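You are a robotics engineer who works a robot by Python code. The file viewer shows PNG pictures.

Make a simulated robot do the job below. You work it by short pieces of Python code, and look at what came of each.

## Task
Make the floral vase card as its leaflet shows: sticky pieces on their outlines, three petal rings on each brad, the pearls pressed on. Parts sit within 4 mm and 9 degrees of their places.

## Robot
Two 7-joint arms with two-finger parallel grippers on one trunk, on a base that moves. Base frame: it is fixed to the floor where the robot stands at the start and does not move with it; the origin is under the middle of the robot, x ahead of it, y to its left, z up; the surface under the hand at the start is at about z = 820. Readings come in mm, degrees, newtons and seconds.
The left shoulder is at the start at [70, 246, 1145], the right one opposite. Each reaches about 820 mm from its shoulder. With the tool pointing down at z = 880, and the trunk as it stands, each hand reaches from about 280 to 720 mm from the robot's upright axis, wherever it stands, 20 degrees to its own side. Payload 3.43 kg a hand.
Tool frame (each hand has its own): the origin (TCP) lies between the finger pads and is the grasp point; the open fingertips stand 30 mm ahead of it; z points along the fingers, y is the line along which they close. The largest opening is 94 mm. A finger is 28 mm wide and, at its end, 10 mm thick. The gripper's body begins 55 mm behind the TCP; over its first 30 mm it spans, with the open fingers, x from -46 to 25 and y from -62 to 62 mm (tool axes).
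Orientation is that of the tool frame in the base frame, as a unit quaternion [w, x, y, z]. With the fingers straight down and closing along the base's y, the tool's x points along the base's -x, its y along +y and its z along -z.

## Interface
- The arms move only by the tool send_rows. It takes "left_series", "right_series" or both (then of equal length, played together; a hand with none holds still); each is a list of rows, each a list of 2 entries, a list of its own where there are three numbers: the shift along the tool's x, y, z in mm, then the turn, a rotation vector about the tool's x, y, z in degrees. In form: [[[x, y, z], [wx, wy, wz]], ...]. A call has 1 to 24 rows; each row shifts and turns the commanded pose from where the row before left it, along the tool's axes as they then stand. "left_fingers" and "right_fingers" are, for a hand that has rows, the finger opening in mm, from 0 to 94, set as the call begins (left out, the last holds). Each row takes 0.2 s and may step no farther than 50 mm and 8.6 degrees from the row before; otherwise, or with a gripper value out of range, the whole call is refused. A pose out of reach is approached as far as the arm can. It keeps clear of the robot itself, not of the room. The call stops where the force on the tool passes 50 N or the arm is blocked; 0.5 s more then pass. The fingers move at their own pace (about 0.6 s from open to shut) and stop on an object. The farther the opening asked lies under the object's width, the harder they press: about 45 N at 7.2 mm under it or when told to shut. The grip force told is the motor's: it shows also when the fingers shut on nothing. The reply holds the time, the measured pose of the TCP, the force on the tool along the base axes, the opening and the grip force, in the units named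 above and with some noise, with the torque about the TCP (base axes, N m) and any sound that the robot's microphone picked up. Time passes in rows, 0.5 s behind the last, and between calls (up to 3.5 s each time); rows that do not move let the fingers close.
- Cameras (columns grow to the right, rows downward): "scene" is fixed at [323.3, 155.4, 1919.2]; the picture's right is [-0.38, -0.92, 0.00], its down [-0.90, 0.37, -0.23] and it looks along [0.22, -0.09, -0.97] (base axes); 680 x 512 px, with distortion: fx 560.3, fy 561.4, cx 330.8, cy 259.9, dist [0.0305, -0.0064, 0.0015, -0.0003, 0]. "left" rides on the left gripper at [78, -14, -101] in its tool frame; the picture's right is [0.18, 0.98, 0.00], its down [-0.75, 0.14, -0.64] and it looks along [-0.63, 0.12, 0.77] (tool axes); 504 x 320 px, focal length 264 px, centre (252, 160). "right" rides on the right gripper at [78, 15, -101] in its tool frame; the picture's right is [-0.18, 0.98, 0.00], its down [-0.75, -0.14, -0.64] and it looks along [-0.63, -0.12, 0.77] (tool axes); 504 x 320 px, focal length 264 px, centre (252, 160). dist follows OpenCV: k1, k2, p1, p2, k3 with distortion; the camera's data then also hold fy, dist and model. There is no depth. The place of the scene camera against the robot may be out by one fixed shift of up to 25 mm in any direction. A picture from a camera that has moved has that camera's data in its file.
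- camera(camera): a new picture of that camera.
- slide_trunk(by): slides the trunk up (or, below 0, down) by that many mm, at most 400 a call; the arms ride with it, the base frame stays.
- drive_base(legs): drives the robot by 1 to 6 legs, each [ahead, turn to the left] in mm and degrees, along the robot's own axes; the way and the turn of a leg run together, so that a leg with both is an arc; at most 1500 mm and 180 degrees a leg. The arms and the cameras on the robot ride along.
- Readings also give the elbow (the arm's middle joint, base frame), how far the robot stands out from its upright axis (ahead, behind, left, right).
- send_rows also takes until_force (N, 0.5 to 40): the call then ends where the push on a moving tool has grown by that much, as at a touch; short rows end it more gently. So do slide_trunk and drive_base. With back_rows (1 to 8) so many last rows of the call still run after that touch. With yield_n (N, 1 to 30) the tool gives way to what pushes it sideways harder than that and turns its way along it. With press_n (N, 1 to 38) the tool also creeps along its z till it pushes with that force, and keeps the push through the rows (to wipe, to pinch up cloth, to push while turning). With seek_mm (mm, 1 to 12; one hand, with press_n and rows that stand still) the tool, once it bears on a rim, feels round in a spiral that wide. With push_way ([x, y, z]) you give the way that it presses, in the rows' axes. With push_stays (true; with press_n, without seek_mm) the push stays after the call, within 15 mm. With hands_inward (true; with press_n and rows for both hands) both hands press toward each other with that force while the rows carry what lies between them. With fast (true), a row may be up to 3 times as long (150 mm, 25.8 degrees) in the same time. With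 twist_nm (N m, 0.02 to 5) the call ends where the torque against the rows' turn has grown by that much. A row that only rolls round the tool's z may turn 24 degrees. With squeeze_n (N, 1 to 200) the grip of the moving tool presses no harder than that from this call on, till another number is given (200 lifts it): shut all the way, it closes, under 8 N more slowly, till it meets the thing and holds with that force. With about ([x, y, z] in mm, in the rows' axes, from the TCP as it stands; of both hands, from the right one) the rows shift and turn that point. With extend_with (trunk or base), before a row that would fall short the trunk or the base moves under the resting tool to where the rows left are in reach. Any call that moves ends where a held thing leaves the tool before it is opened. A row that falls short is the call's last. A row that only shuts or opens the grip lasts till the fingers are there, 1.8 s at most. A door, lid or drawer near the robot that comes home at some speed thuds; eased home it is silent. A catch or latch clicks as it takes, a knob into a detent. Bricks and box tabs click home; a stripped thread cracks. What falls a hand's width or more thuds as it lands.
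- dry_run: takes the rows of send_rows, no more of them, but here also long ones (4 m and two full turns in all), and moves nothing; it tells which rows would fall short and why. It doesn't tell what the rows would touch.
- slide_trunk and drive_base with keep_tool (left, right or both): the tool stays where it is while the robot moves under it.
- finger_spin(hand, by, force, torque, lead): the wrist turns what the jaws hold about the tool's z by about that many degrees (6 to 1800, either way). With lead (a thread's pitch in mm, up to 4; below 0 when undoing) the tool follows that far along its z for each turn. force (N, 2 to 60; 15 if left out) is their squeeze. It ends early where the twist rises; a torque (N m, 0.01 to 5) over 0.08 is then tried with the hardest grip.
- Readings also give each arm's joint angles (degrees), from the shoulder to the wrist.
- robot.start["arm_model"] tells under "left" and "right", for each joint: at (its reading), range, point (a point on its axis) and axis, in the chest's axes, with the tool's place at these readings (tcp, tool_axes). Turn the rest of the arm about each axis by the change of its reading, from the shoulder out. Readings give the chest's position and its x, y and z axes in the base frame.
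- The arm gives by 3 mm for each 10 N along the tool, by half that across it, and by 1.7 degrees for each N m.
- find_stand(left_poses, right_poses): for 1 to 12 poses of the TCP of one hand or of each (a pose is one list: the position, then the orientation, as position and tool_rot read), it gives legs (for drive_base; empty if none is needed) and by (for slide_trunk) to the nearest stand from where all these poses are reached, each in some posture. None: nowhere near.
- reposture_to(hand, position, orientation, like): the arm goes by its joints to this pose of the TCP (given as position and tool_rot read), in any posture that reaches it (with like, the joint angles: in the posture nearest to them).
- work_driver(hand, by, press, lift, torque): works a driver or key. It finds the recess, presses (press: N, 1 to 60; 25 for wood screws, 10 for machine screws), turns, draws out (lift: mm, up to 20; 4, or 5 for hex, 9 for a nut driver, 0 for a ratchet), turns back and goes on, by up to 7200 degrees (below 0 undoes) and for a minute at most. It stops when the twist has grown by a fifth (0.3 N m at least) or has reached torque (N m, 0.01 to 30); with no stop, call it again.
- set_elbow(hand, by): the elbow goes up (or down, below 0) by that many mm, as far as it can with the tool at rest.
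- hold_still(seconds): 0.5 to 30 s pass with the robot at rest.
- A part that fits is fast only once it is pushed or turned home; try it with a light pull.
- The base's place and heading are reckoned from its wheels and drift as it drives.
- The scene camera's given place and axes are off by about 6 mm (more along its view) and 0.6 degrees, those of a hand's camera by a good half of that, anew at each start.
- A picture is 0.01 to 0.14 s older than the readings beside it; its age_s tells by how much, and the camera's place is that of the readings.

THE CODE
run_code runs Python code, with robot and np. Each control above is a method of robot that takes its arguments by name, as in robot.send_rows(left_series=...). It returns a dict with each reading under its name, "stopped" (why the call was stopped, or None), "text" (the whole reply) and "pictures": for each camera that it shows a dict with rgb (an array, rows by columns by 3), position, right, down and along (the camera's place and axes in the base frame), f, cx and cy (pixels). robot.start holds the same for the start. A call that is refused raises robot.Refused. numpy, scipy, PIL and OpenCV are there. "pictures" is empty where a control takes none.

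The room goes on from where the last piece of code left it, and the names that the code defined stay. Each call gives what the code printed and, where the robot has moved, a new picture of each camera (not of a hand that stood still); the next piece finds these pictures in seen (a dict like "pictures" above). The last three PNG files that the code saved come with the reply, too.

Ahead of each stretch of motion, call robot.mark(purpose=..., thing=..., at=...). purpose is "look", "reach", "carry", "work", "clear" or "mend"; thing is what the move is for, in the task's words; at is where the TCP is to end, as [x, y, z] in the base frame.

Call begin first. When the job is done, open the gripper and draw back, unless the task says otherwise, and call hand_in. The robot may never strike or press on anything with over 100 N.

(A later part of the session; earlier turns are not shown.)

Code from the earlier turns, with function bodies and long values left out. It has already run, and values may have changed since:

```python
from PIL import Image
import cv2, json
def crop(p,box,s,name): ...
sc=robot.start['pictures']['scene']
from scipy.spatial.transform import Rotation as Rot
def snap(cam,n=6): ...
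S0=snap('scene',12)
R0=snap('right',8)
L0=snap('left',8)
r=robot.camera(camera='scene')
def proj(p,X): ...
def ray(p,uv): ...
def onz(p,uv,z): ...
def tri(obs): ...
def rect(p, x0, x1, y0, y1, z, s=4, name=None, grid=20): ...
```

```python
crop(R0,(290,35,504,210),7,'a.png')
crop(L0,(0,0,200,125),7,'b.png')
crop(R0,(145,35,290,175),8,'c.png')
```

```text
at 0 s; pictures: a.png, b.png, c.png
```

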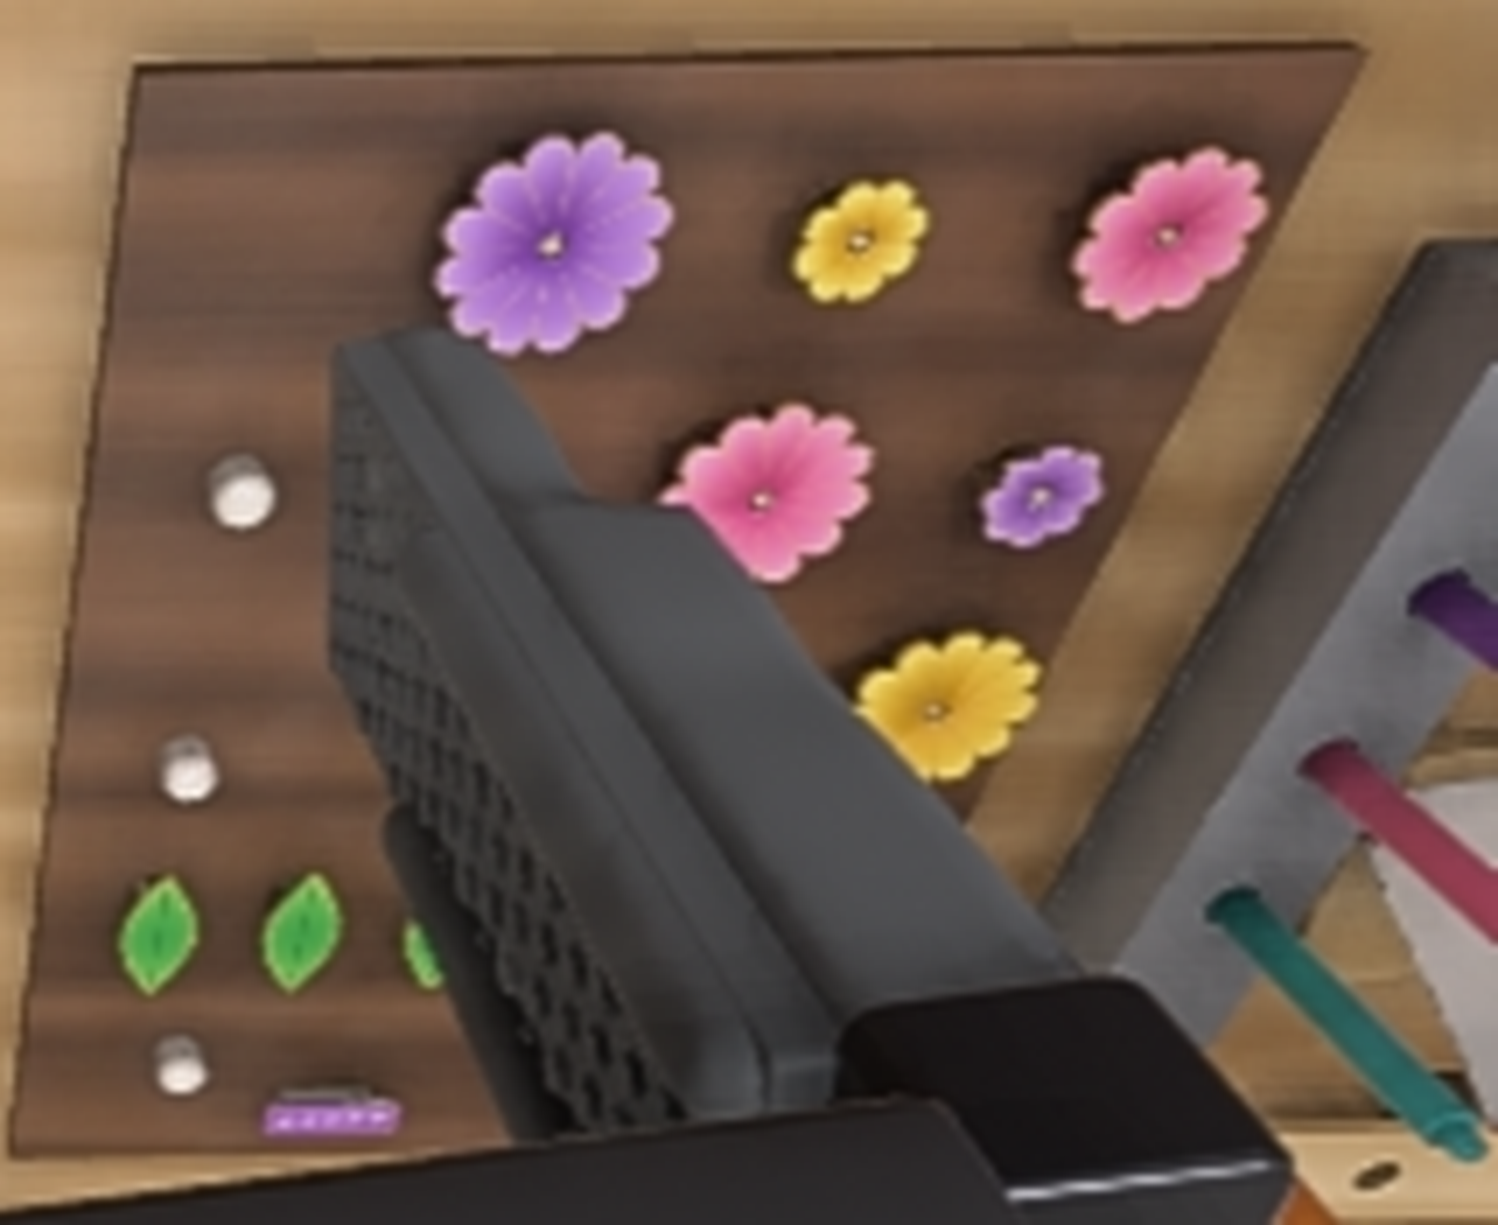

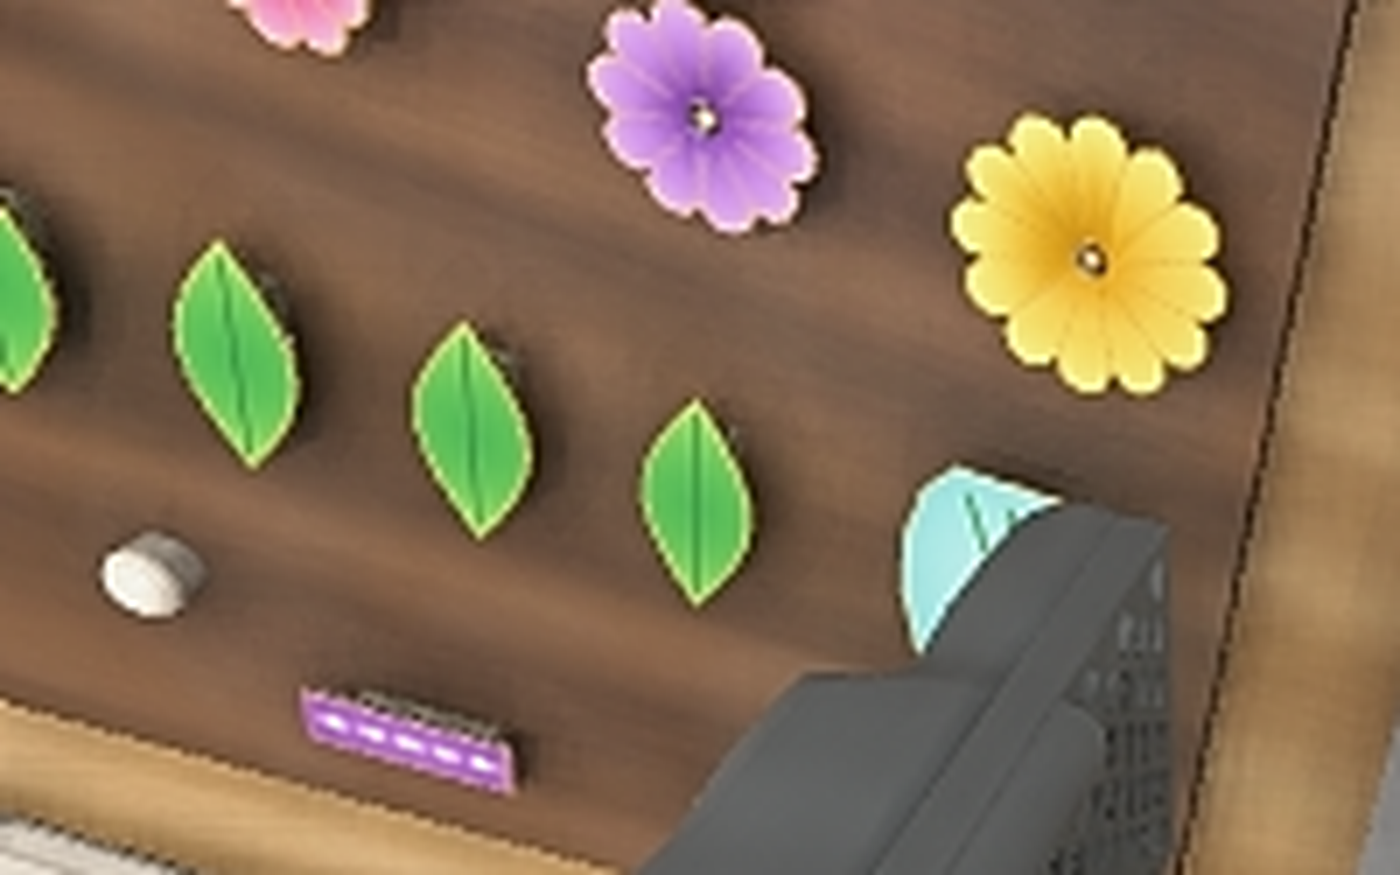

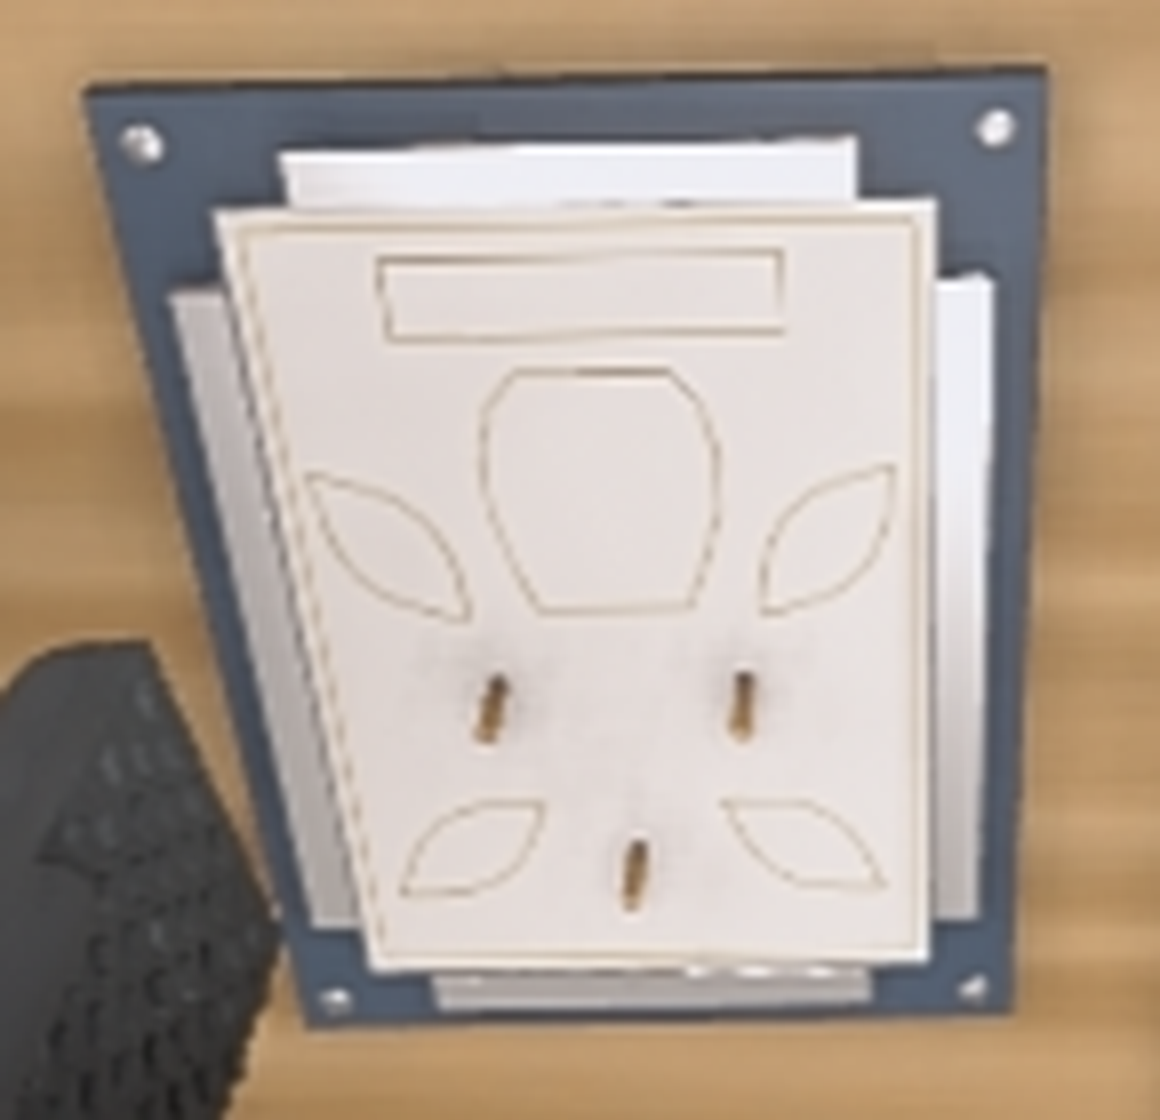

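```python
ps=[robot.camera(camera='right') for i in range(10)]
print(ps[0].keys())
print(np.std([p['pictures']['right']['position'] for p in ps],0),np.std([p['pictures']['right']['along'] for p in ps],0))
def Rdown(psi,tilt=0):
    return Rot.from_euler('z',psi,degrees=True)*Rot.from_euler('y',180-tilt,degrees=True)
def quat(R):
    q=R.as_quat(); return [q[3],q[0],q[1],q[2]]
def pose(x,y,z,psi): return [x,y,z]+[float(v) for v in quat(Rdown(psi))]
P=[pose(765,-10,865,-9),pose(765,-10,930,-9),pose(750,-112,865,-9),pose(690,25,865,-9),pose(610,42,865,-9),pose(487,70,865,-9),pose(465,-62,865,-9),
   pose(425,-305,860,-9),pose(570,-285,860,26),pose(555,-368,860,-64),pose(490,-267,860,-60),pose(475,-360,860,40)]
r=robot.find_stand(right_poses=P); print(r['text'])
# leaflet
for uv in [(92,180),(286,139),(15,42),(255,0)]: print(uv,onz(S0,uv,820))
for uv in [(432,392),(365,420),(345,470),(490,420),(515,460)]: print(uv,onz(S0,uv,200),onz(S0,uv,300))
crop(S0,(300,350,680,512),4,'a.png')
```

```text
dict_keys(['stopped', 'text', 'taken', 'pictures'])
[5.68434189e-14 0.00000000e+00 2.27373675e-13] [1.11022302e-16 1.38777878e-17 0.00000000e+00]
legs: [[0.0, 33.7], [270.4, 0.0], [0.0, -33.7]]
by: 100.0
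(92, 180) [914.60446743 446.91782654 820.        ]
(286, 139) [847.0538166   41.14708709 820.        ]
(15, 42) [1287.24874353  506.24365444  820.        ]
(255, 0) [1188.7170583   -18.63380247  820.        ]
(432, 392) [ 216.08811592 -126.37006412  200.        ] [ 222.32426553 -109.98046057  300.        ]
(365, 420) [219.0587232   89.64901038 200.        ] [225.12208272  93.47352118 300.        ]
(345, 470) [114.97356248 197.52543471 200.        ] [127.09120077 195.07514186 300.        ]
(490, 420) [  79.34452676 -249.89435725  200.        ] [  93.53458453 -226.3197669   300.        ]
(515, 460) [ -46.62439555 -266.87097474  200.        ] [ -25.10715523 -242.30891246  300.        ]
at 0 s; pictures: scene, a.png
```

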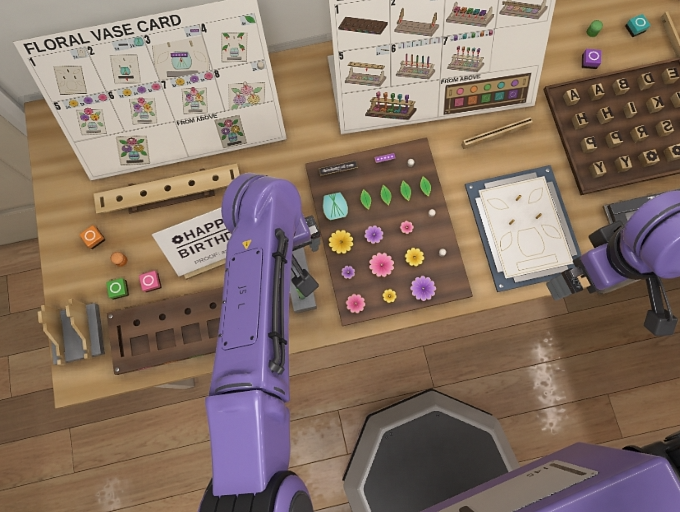

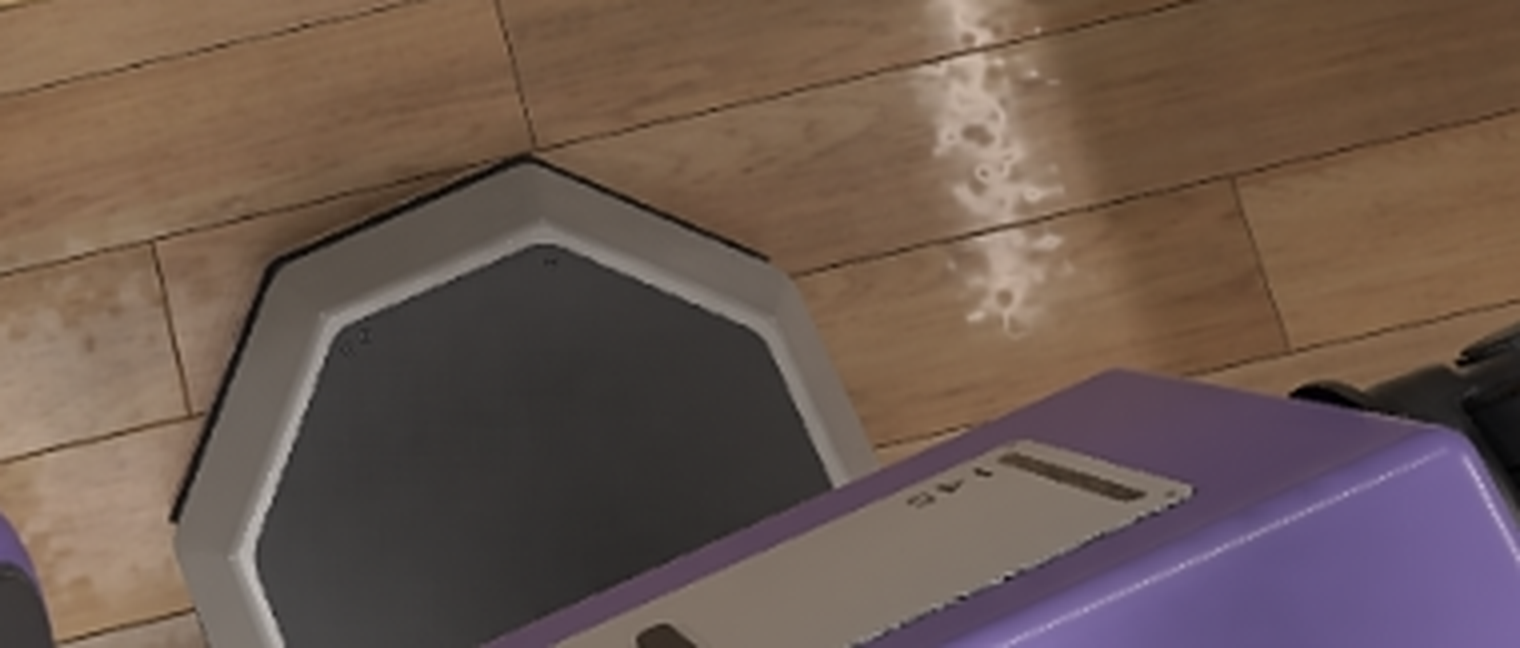

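```python
from scipy.optimize import least_squares
AM=robot.start['arm_model']
def fk(hand,q,allp=False):
    m=AM[hand]; R=np.eye(3); t=np.zeros(3); pts=[];axs=[]
    for i in range(7):
        a=np.array(m['axis'][i]); a=a/np.linalg.norm(a); p=np.array(m['point'][i])
        pts.append(R@p+t); axs.append(R@a)
        Ri=Rot.from_rotvec(a*np.radians(q[i]-m['at'][i])).as_matrix()
        t=R@(p-Ri@p)+t; R=R@Ri
    T=R@np.array(m['tcp'])+t; Rt=R@np.array(m['tool_axes']).T
    return (T,Rt,np.array(pts),np.array(axs)) if allp else (T,Rt)
def ik(hand,X,Rm,q0,it=60):
    rg=np.array(AM[hand]['range']); q=np.array(q0,float)
    for k in range(it):
        T,Rt,pts,axs=fk(hand,q,True)
        e=np.r_[X-T,200*Rot.from_matrix(Rm@Rt.T).as_rotvec()]
        if np.linalg.norm(e)<.3: break
        J=np.r_[np.cross(axs,T-pts).T,200*axs.T]
        w=np.ones(7)
        for rep in range(2):
            Jw=J*w
            dq=w*(Jw.T@np.linalg.solve(Jw@Jw.T+100*np.eye(6),e*min(1,80/np.linalg.norm(e))))
            qn=q+np.degrees(dq); bad=(qn<rg[:,0]+2)|(qn>rg[:,1]-2)
            if not bad.any(): break
            w[bad]=0.0
        q=np.clip(qn,rg[:,0]+2,rg[:,1]-2)
    return q,np.linalg.norm(e)
pts=[(765,-10,865,-9),(765,-10,930,-9),(750,-112,865,-9),(690,25,865,-9),(610,42,865,-9),(487,70,865,-9),(465,-62,865,-9),(425,-305,860,-9),(425,-305,920,-9),(570,-285,860,26),(555,-368,860,-64),(490,-267,860,-60),(475,-360,860,40)]
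def evalstand(bx,by,h,tz,verbose=False):
    Rb=Rot.from_euler('z',h,degrees=True); out=[]
    for (x,y,z,psi) in pts:
        X=Rb.inv().apply([x-bx,y-by,0])+[0,0,z-1143-tz]; Rm=(Rb.inv()*Rdown(psi)).as_matrix()
        q,e=ik('right',X,Rm,AM['right']['at']); out.append(e)
        if verbose: print((x,y,z,psi),np.round(q),round(e,1),np.round(fk('right',q,True)[2][3]))
    return np.round(out)
for st in [(100,0,0,0),(150,0,0,0),(150,40,0,0),(120,20,15,0),(150,30,20,0),(150,30,20,-60),(130,30,25,0),(180,60,10,0),(225,150,0,100)]:
    print(st,evalstand(*st))
```

```text
(100, 0, 0, 0) [19. 13.  0.  0.  0.  0.  0.  0.  0.  0.  0.  0.  0.]
(150, 0, 0, 0) [ 0.  0.  0.  0.  0.  0.  0. 35. 44.  0.  0.  0.  0.]
(150, 40, 0, 0) [ 0.  0.  0.  0.  0.  0.  0. 26. 36.  0.  0.  0.  0.]
(120, 20, 15, 0) [ 0.  0.  0.  0.  0.  0.  0. 40. 51.  0.  0.  0.  0.]
(150, 30, 20, 0) [ 0.  0.  0.  0.  0.  0. 45. 53. 78.  0.  0. 76.  0.]
(150, 30, 20, -60) [ 0.  0.  0.  0.  0.  0. 55. 78. 80.  0.  0. 58. 32.]
(130, 30, 25, 0) [ 0.  0.  0.  0.  0.  0. 49. 51. 94.  0.  0. 39.  0.]
(180, 60, 10, 0) [ 0.  0.  0.  0.  0.  0. 42. 46. 59.  0.  0. 38.  0.]
(225, 150, 0, 100) [ 0.  0.  0.  0.  0.  0. 18.  0.  0.  0.  0.  0.  0.]
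at 0 s; pictures: none, as the robot has not moved
```

```python
import time
evalstand(120,0,0,0,True)
t0=time.time()
res=[]
for bx in (100,120,140,160):
  for by in (0,40,80):
    for h in (-9,0,8):
      for tz in (0,50,100):
        e=evalstand(bx,by,h,tz); res.append((e.max(),e.sum(),bx,by,h,tz))
  if time.time()-t0>100: break
res.sort(); print(time.time()-t0)
for r_ in res[:40]: print(r_)
```

```text
(765, -10, 865, -9) [ 85. -17.  53.  11. -28. -94.  64.] 0.8 [ 336. -137.  -41.]
(765, -10, 930, -9) [ 97. -12.  53.  25. -23. -96.  70.] 0.2 [ 349. -165.   14.]
(750, -112, 865, -9) [ 99.   9.  51.  54. -36. -79.  66.] 0.0 [ 358. -271.   29.]
(690, 25, 865, -9) [102.  -5.  51.  58. -34. -76.  81.] 0.1 [ 354. -199.   40.]
(610, 42, 865, -9) [110.  -3.  50.  80. -39. -67.  93.] 0.0 [ 347. -210.   82.]
(487, 70, 865, -9) [121.  -8.  51. 101. -44. -55. 109.] 0.0 [ 323. -183.  129.]
(465, -62, 865, -9) [125.  15.  44. 125. -62. -52. 112.] 0.0 [ 316. -301.  146.]
(425, -305, 860, -9) [150.  92.  10. 137. -74. -95.  85.] 19.1 [  93. -536.  -17.]
(425, -305, 920, -9) [ 159.   95.   15.  138.  -57. -112.   92.] 28.4 [  90. -535.  -28.]
(570, -285, 860, 26) [119.  58.  40. 114. -65. -73.  42.] 0.3 [ 227. -483.   62.]
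(555, -368, 860, -64) [136.  66.  20. 113. -64. -71. 118.] 0.2 [ 177. -507.   71.]
(490, -267, 860, -60) [137.  57.  20. 131. -72. -64. 136.] 0.0 [ 203. -484.  101.]
(475, -360, 860, 40) [ 151.  103.   16.  130.  -75. -104.   28.] 0.1 [  67. -530.  -63.]
9.412751913070679
(np.float64(0.0), np.float64(0.0), 100, 40, 8, 100)
(np.float64(0.0), np.float64(0.0), 100, 80, 0, 0)
(np.float64(0.0), np.float64(0.0), 100, 80, 8, 50)
(np.float64(0.0), np.float64(0.0), 100, 80, 8, 100)
(np.float64(0.0), np.float64(0.0), 120, 40, 0, 50)
(np.float64(0.0), np.float64(0.0), 120, 40, 8, 100)
(np.float64(0.0), np.float64(0.0), 120, 80, 0, 0)
(np.float64(0.0), np.float64(0.0), 120, 80, 0, 50)
(np.float64(0.0), np.float64(0.0), 120, 80, 0, 100)
(np.float64(0.0), np.float64(0.0), 120, 80, 8, 50)
(np.float64(0.0), np.float64(0.0), 140, 40, 0, 100)
(np.float64(0.0), np.float64(0.0), 140, 80, -9, 0)
(np.float64(0.0), np.float64(0.0), 140, 80, 0, 50)
(np.float64(0.0), np.float64(0.0), 140, 80, 0, 100)
(np.float64(0.0), np.float64(0.0), 160, 40, -9, 50)
(np.float64(0.0), np.float64(0.0), 160, 80, -9, 0)
(np.float64(0.0), np.float64(0.0), 160, 80, -9, 50)
(np.float64(0.0), np.float64(0.0), 160, 80, -9, 100)
(np.float64(0.0), np.float64(0.0), 160, 80, 0, 100)
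(np.float64(3.0), np.float64(3.0), 100, 80, 0, 50)
(np.float64(5.0), np.float64(5.0), 140, 80, -9, 50)
(np.float64(6.0), np.float64(6.0), 100, 40, 0, 0)
(np.float64(6.0), np.float64(8.0), 140, 40, -9, 0)
(np.float64(8.0), np.float64(8.0), 120, 40, 0, 100)
(np.float64(11.0), np.float64(14.0), 100, 40, 0, 50)
(np.float64(13.0), np.float64(18.0), 140, 40, -9, 50)
(np.float64(14.0), np.float64(14.0), 100, 80, 0, 100)
(np.float64(15.0), np.float64(16.0), 140, 80, -9, 100)
(np.float64(17.0), np.float64(17.0), 100, 40, 8, 50)
(np.float64(17.0), np.float64(17.0), 140, 40, 0, 50)
(np.float64(18.0), np.float64(23.0), 140, 0, 0, 100)
(np.float64(18.0), np.float64(25.0), 120, 0, 0, 100)
(np.float64(19.0), np.float64(19.0), 160, 40, 0, 100)
(np.float64(19.0), np.float64(32.0), 100, 0, 0, 0)
(np.float64(20.0), np.float64(20.0), 140, 80, 0, 0)
(np.float64(20.0), np.float64(29.0), 100, 40, 0, 100)
(np.float64(21.0), np.float64(21.0), 120, 40, 0, 0)
(np.float64(21.0), np.float64(21.0), 160, 80, 0, 50)
(np.float64(21.0), np.float64(22.0), 100, 0, 8, 50)
(np.float64(21.0), np.float64(30.0), 120, 0, 0, 50)
at 0 s; pictures: none, as the robot has not moved
```

```python
im=Image.fromarray(S0['rgb']).crop((208,108,256,154)).resize((48*24,46*24),Image.BICUBIC); im.save('a.png')
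im=Image.fromarray(S0['rgb']).crop((208,108,256,154)).resize((48*24,46*24),Image.NEAREST); im.save('b.png')
im=Image.fromarray(S0['rgb']).crop((110,128,158,174)).resize((48*24,46*24),Image.BICUBIC); im.save('c.png')
```

```text
at 0 s; pictures: a.png, b.png, c.png
```

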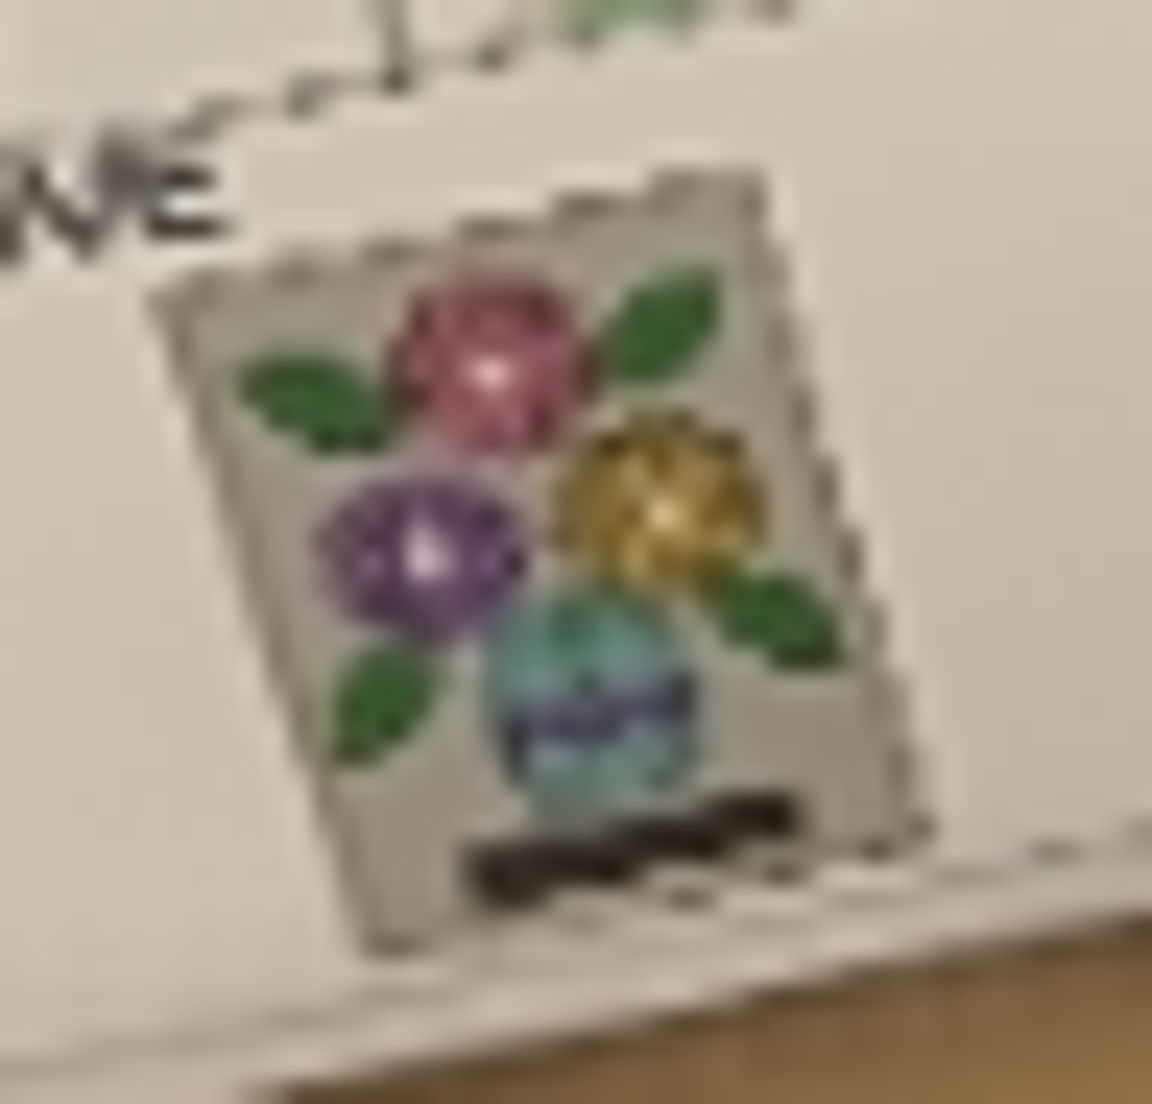

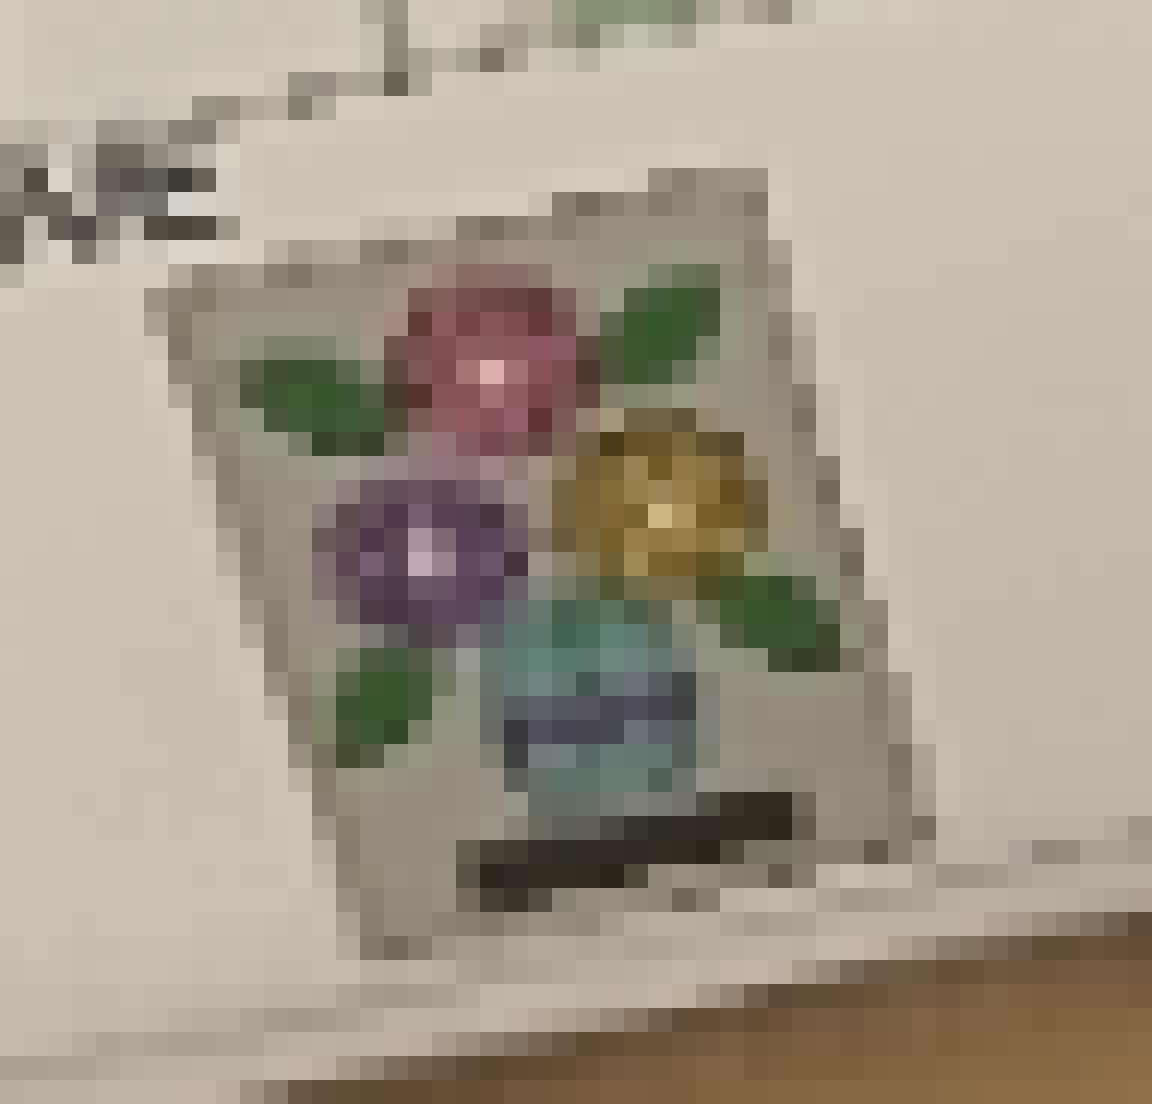

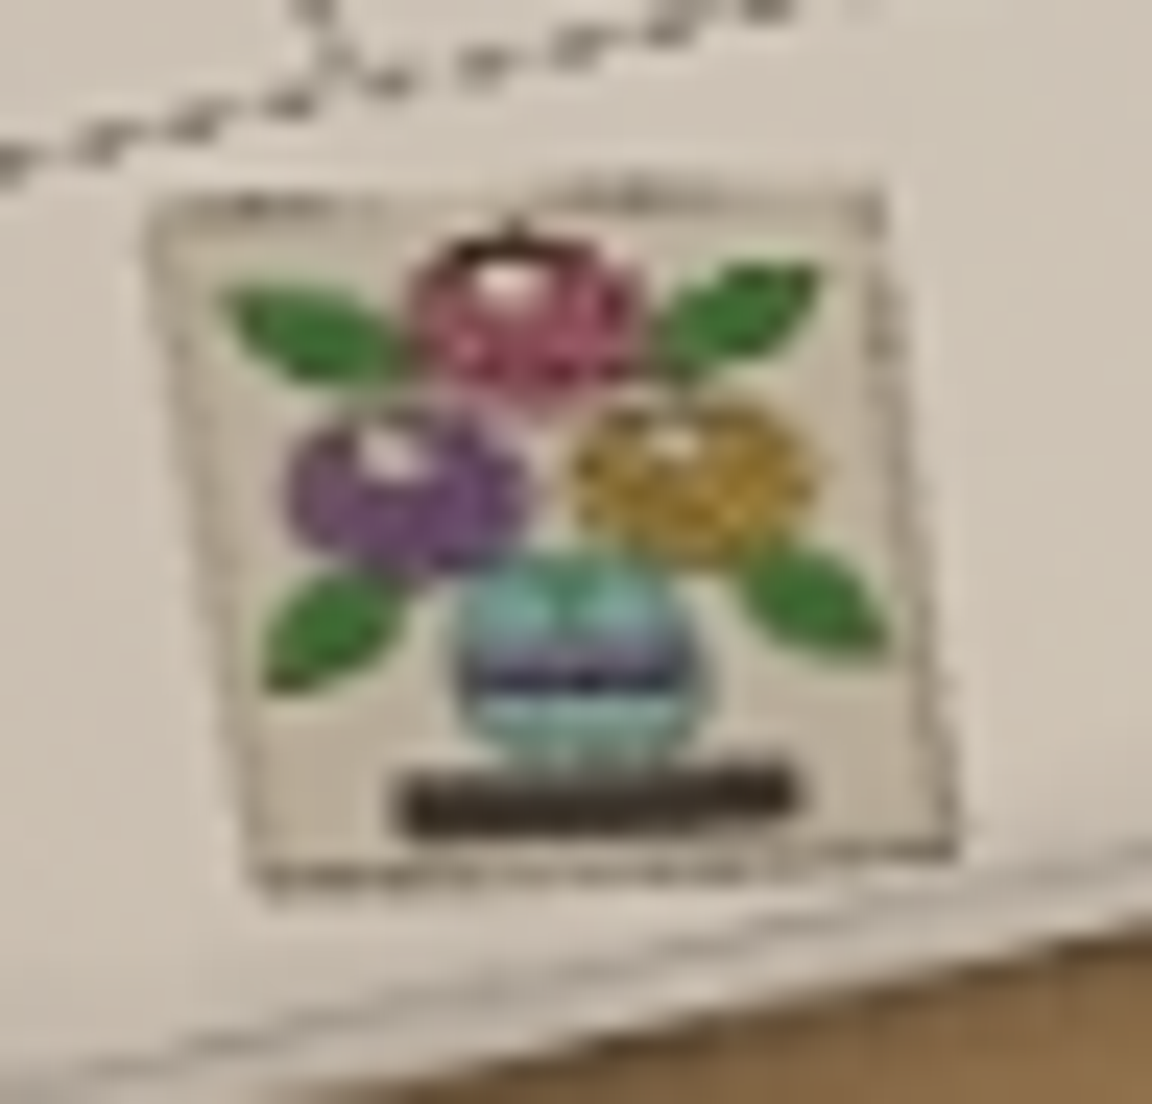

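```python
RG=np.array(AM['right']['range'])
def ikm(X,Rm,q0):
    # IK with nullspace push away from the limits
    q=np.array(q0,float); mid=RG.mean(1); half=(RG[:,1]-RG[:,0])/2
    for k in range(80):
        T,Rt,p_,axs=fk('right',q,True)
        e=np.r_[X-T,200*Rot.from_matrix(Rm@Rt.T).as_rotvec()]
        J=np.r_[np.cross(axs,T-p_).T,200*axs.T]
        Ji=J.T@np.linalg.inv(J@J.T+30*np.eye(6))
        g=-((q-mid)/half)**7*0.15*(k<65)
        dq=Ji@(e*min(1,80/max(1e-6,np.linalg.norm(e))))+(np.eye(7)-np.linalg.pinv(J)@J)@g
        q=np.clip(q+np.degrees(dq),RG[:,0]+1,RG[:,1]-1)
    return q,np.linalg.norm(e)
def margin(bx,by,h,tz,verbose=False):
    Rb=Rot.from_euler('z',h,degrees=True); out=[]
    for (x,y,z,psi) in pts:
        X=Rb.inv().apply([x-bx,y-by,0])+[0,0,z-1143-tz]; Rm=(Rb.inv()*Rdown(psi)).as_matrix()
        q,e=ikm(X,Rm,[120,30,40,100,-50,-70,90]); m=np.min(np.minimum(q-RG[:,0],RG[:,1]-q)); out.append(m if e<1.5 else -e)
        if verbose: print((x,y,z,psi),np.round(q),round(e,1),np.round(fk('right',q,True)[2][3]))
    return np.round(out)
def arc(legs):
    x=y=h=0
    for a,t in legs:
        th=np.radians(t); 
        dx,dy=(a,0) if abs(th)<1e-6 else (a*np.sin(th)/th,a*(1-np.cos(th))/th)
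        x+=dx*np.cos(h)-dy*np.sin(h); y+=dx*np.sin(h)+dy*np.cos(h); h+=th
    return x,y,np.degrees(h)
for legs in [[(120,0)],[(60,25)],[(80,20)],[(40,35)],[(0,25),(90,0)],[(0,35),(120,0),(0,-25)],[(0,40),(160,0),(0,-40)],[(0,45),(180,0),(0,-45)],[(0,40),(200,0),(0,-49)]]:
    for tz in (0,90):
        s=arc(legs); print(legs,np.round(s),tz,margin(*s,tz))
```

```text
[(120, 0)] [120.   0.   0.] 0 [  6.  13.  33.  22.  25.  22.  19.   1. -26.  30.  31.  13.  14.]
[(120, 0)] [120.   0.   0.] 90 [-69.  -9.  29.  18.  23.  21.  26.  11.   4.  38.  38.  21.  22.]
[(60, 25)] [58. 13. 25.] 0 [ 54.  55.  58.  56.  45.  26.   6. -10. -40.  25.  19.   8.  14.]
[(60, 25)] [58. 13. 25.] 90 [47. 53. 63. 52. 51. 33. 14.  9.  3. 33. 25. 17. 22.]
[(80, 20)] [78. 14. 20.] 0 [ 48.  49.  60.  50.  46.  27.   7. -27. -59.  24.  18.   7.  12.]
[(80, 20)] [78. 14. 20.] 90 [44. 47. 60. 46. 45. 33. 15.  8.  1. 32. 27. 16. 20.]
[(40, 35)] [38. 12. 35.] 0 [ 60.  51.  50.  52.  39.  19.   2.   1. -21.  23.  23.   8.   7.]
[(40, 35)] [38. 12. 35.] 90 [56. 63. 66. 64. 46. 27. 10. -2.  4. 30. 21. 17. 24.]
[(0, 25), (90, 0)] [82. 38. 25.] 0 [ 61.  53.  53.  54.  37.  18. -11. -18. -48.  22.  19.   6.  11.]
[(0, 25), (90, 0)] [82. 38. 25.] 90 [57. 60. 68. 57. 44. 26.  9.  7.  2. 30. 22. 15. 13.]
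[(0, 35), (120, 0), (0, -25)] [98. 69. 10.] 0 [41. 42. 56. 44. 46. 25.  7.  5.  2. 30. 19. 13. 19.]
[(0, 35), (120, 0), (0, -25)] [98. 69. 10.] 90 [36. 40. 53. 41. 41. 33. 15. 13.  7. 38. 29. 21. 27.]
[(0, 40), (160, 0), (0, -40)] [123. 103.   0.] 0 [31. 33. 47. 37. 39. 26.  9.  9.  7. 35. 38. 16. 25.]
[(0, 40), (160, 0), (0, -40)] [123. 103.   0.] 90 [26. 30. 43. 33. 36. 31. 17. 18. 12. 43. 48. 25. 32.]
[(0, 45), (180, 0), (0, -45)] [127. 127.   0.] 0 [35. 37. 50. 40. 43. 22.  7. 12.  9. 37. 40. 16. 27.]
[(0, 45), (180, 0), (0, -45)] [127. 127.   0.] 90 [31. 35. 46. 37. 39. 29. 15. 20. 14. 44. 47. 26. 35.]
[(0, 40), (200, 0), (0, -49)] [153. 129.  -9.] 0 [24. 25. 39. 31. 34. 25. 10. 13. 10. 39. 41. 21. 29.]
[(0, 40), (200, 0), (0, -49)] [153. 129.  -9.] 90 [18. 23. 35. 28. 31. 29. 18. 21. 15. 46. 53. 28. 36.]
at 0 s; pictures: none, as the robot has not moved
```

```python
robot.mark(purpose='reach',thing='sticky pieces on the tray',at=[475,-123,1242])
r=robot.slide_trunk(by=100); print(r['text'])
r=robot.drive_base(legs=[[0,40],[145,0],[0,-37]]); print(r['text'])
```

```text
t: 1.8
left_position: [563.6, 164.7, 1209.0]
left_tool_rot: [-0.001, 0.0, 1.0, 0.0]
left_force: [0.6, 0.2, -0.3]
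left_torque: [0.0, -0.03, -0.02]
left_gripper_width: 94.1
left_finger_force: 0.0
left_joint angles: [146.1, 8.2, 23.2, 77.8, 5.6, -87.5, 47.0]
left_elbow: [251.7, 277.2, 1465.2]
right_position: [354.3, -234.5, 1242.7]
right_tool_rot: [0.0, -0.001, 1.0, 0.001]
right_force: [0.9, 0.4, 0.4]
right_torque: [-0.03, 0.0, -0.02]
right_gripper_width: 94.0
right_finger_force: 0.0
right_joint angles: [168.8, 57.6, 40.9, 125.5, -12.9, -110.7, 86.7]
right_elbow: [124.8, -479.2, 1409.3]
trunk travel left (down, up): [-825.0, 15.0]
robot x, y, heading: [0.9, 2.2, -0.0]
stands out: [624.0, 272.0, 343.0, 558.0]
chest position: [-0.3, -0.9, 1242.9]
chest axes: [[1.0, 0.0, -0.0005], [0.0, 1.0, 0.0002], [0.0005, -0.0002, 1.0]]
t: 7.2
left_position: [660.3, 289.2, 1210.3]
left_tool_rot: [-0.001, -0.027, 1.0, 0.0]
left_force: [-0.5, -0.2, 0.1]
left_torque: [0.01, 0.02, 0.01]
left_gripper_width: 94.1
left_finger_force: 0.1
left_joint angles: [146.2, 8.1, 23.1, 77.8, 5.7, -87.6, 47.0]
left_elbow: [344.6, 382.7, 1467.8]
right_position: [473.0, -120.4, 1243.5]
right_tool_rot: [0.001, -0.028, 1.0, 0.0]
right_force: [0.3, -0.1, 0.4]
right_torque: [0.02, 0.0, 0.01]
right_gripper_width: 94.0
right_finger_force: 0.0
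right_joint angles: [169.1, 57.5, 40.8, 125.5, -12.7, -110.8, 86.7]
right_elbow: [257.6, -381.9, 1407.1]
trunk travel left (down, up): [-823.0, 17.0]
robot x, y, heading: [104.3, 94.8, 3.2]
stands out: [623.0, 272.0, 343.0, 558.0]
chest position: [107.1, 92.3, 1243.4]
chest axes: [[0.9984, 0.0564, -0.0001], [-0.0564, 0.9984, 0.0005], [0.0002, -0.0005, 1.0]]
at 7 s; pictures: scene, right, left
```

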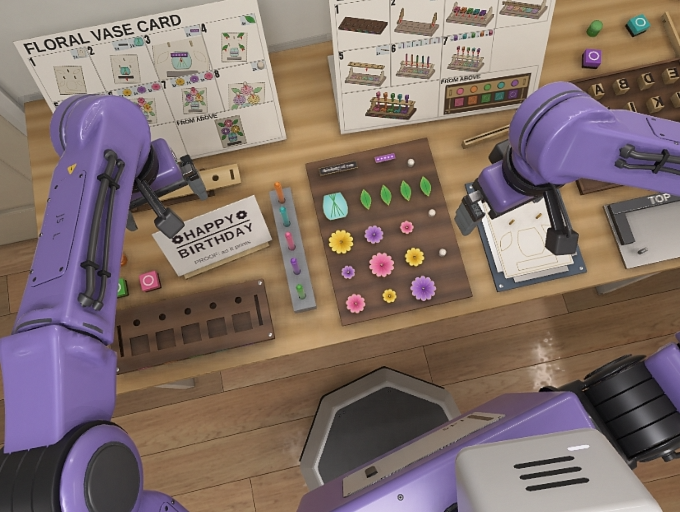

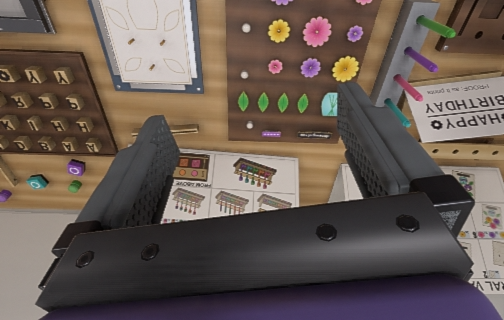

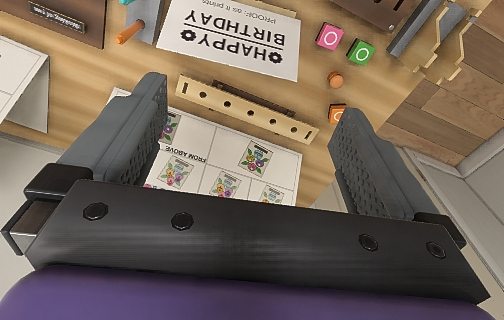

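```python
last=r
S1=snap('scene',6); R1=snap('right',8); L1=snap('left',8)
Ss=dict(S0); Ss['position']=S0['position']+[20,20,0]
for a,b in [((230.5,131.5),(166,127)),((133,150),(257,159)),((194,100),(178,172)),((143,110),(226,185)),((92,180),(303,154))]:
    print(tri([(Ss,np.array(a)),(L1,np.array(b))]))
crop(L1,(140,90,320,210),8,'a.png')
crop(R1,(215,0,400,150),8,'b.png')
```

```text
(array([921.51173465, 165.37903227, 835.92000475]), [array([-0.8, -0.4]), array([-0.6, -1.2])])
(array([937.85796731, 363.68615723, 869.1931387 ]), [array([-1.9,  1.1]), array([-2.7, -0.2])])
(array([968.60013222, 209.70026427, 916.34858771]), [array([-1.1, -0.2]), array([-1. , -0.9])])
(array([988.1402748 , 310.1993277 , 911.71976578]), [array([-1.3,  0.3]), array([-1.5, -0.5])])
(array([902.78566963, 456.23969669, 872.40021138]), [array([-1. ,  2.2]), array([-2.7,  1.5])])
at 7 s; pictures: a.png, b.png
```

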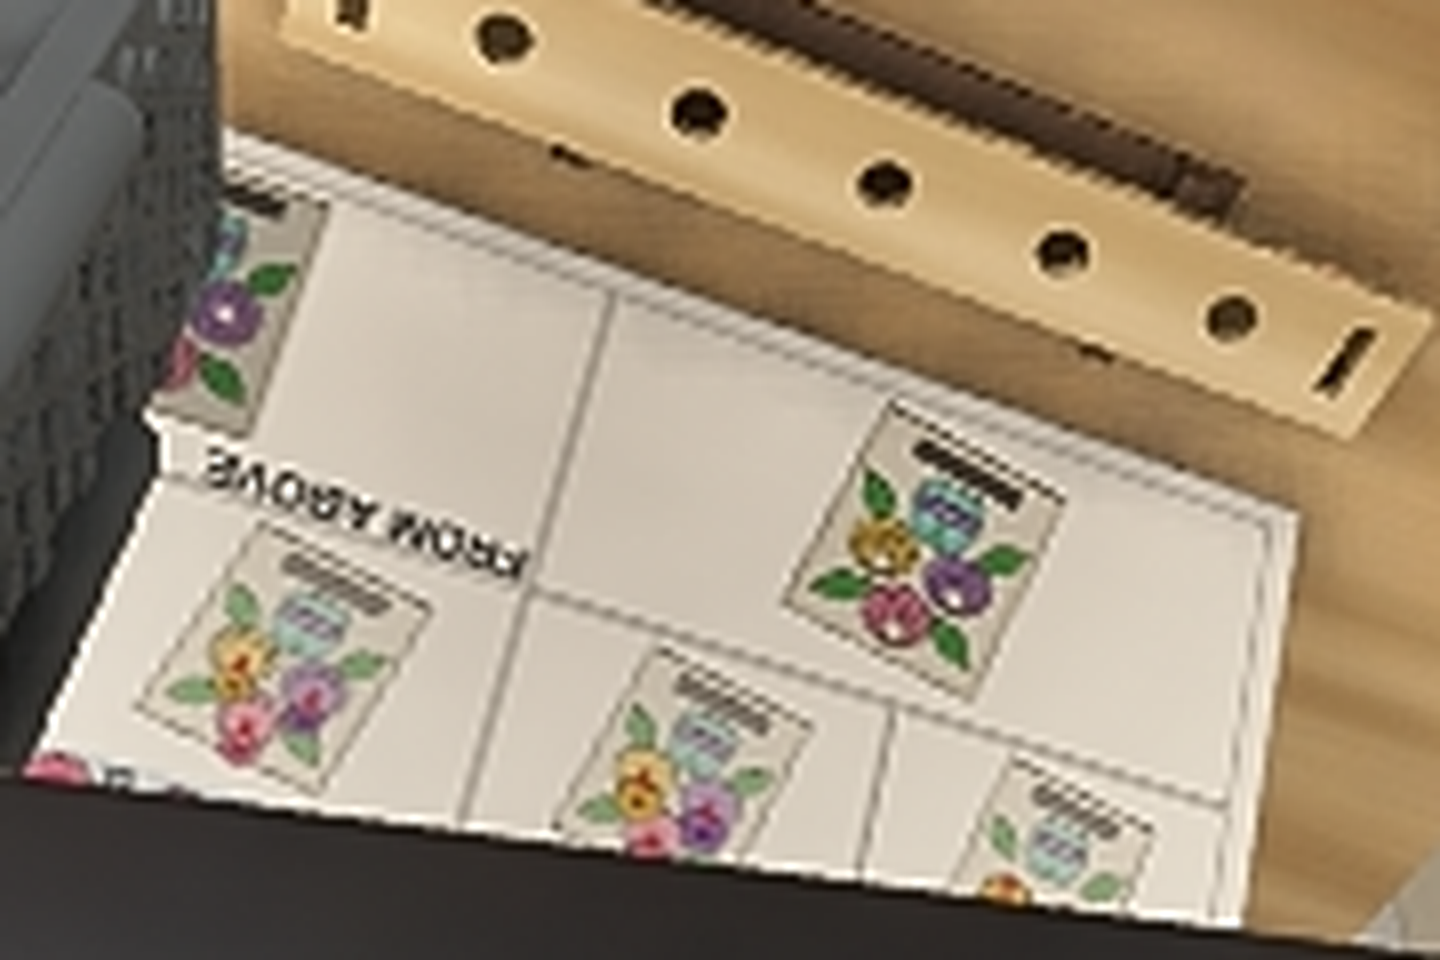

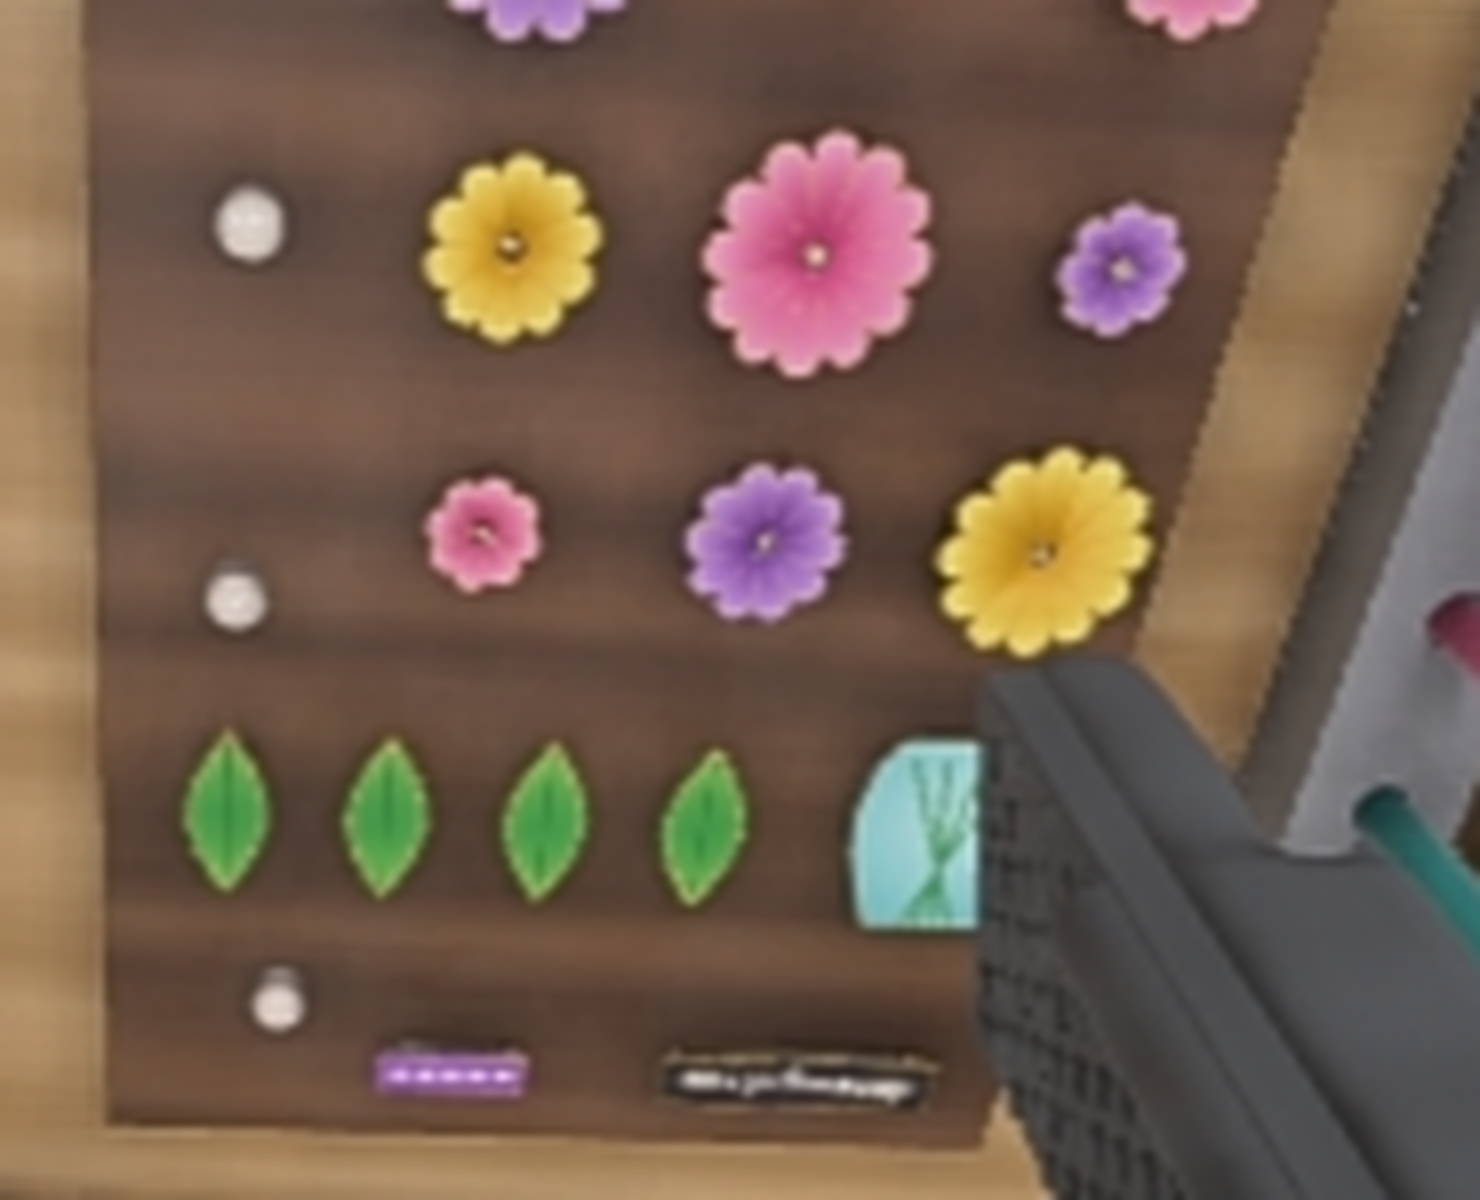

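```python
def RofQ(q): return Rot.from_quat([q[1],q[2],q[3],q[0]])
def toolcam(p,r,hand='right'):
    R=RofQ(r[hand+'_tool_rot']).as_matrix(); X=np.array(r[hand+'_position'])
    return R.T@(p['position']-X), R.T@np.array([p['right'],p['down'],p['along']]).T
print(toolcam(R1,last)); print(toolcam(robot.start['pictures']['right'],robot.start))
print(last['right_tool_rot'],last['right_position'],R1['position'])
cp,cR=toolcam(robot.start['pictures']['right'],robot.start)
TC=dict(position=cp,right=cR[:,0],down=cR[:,1],along=cR[:,2],f=263.8,cx=252,cy=160)
avg=((R0['rgb'].astype(float)+R1['rgb'])/2)
big=cv2.resize(np.clip(255*(avg/255)**0.7,0,255).astype(np.uint8),None,fx=8,fy=8,interpolation=cv2.INTER_CUBIC)
for s in (-1,1):
    for x in (-14,0,14):
        for z in (30,20,10,0,-10):
            u=proj(TC,[x,s*47,z]); cv2.circle(big,(int((u[0]+.5)*8),int((u[1]+.5)*8)),3,(255,0,0),-1)
        u=proj(TC,[x,s*57,30]); cv2.circle(big,(int((u[0]+.5)*8),int((u[1]+.5)*8)),3,(0,0,255),-1)
Image.fromarray(big[100*8:240*8,60*8:200*8]).save('a.png')
Image.fromarray(big[70*8:210*8,320*8:460*8]).save('b.png')
d=robot.dry_run(right_series=[[[0,0,0],[0,0,0]]]); print(d)
```

```text
(array([  77.68859196,   13.07328057, -100.95618859]), array([[-0.18201606, -0.75326271, -0.63213688],
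       [ 0.98335595, -0.14123496, -0.11479463],
       [-0.00289128, -0.64248804,  0.76627124]]))
(array([  77.36431831,   16.15868732, -101.92300563]), array([[-0.1856655 , -0.75420015, -0.62982918],
       [ 0.9825307 , -0.14182382, -0.11989525],
       [ 0.0011348 , -0.64117602,  0.76742443]]))
[0.001, -0.028, 1.0, 0.0] [473.0, -120.4, 1243.5] [ 394.5 -111.7 1344.3]
{'stopped': None, 'text': 'every row is in reach', 'every row is in reach': '', 'pictures': {}}
at 7 s; pictures: scene, a.png, b.png
```

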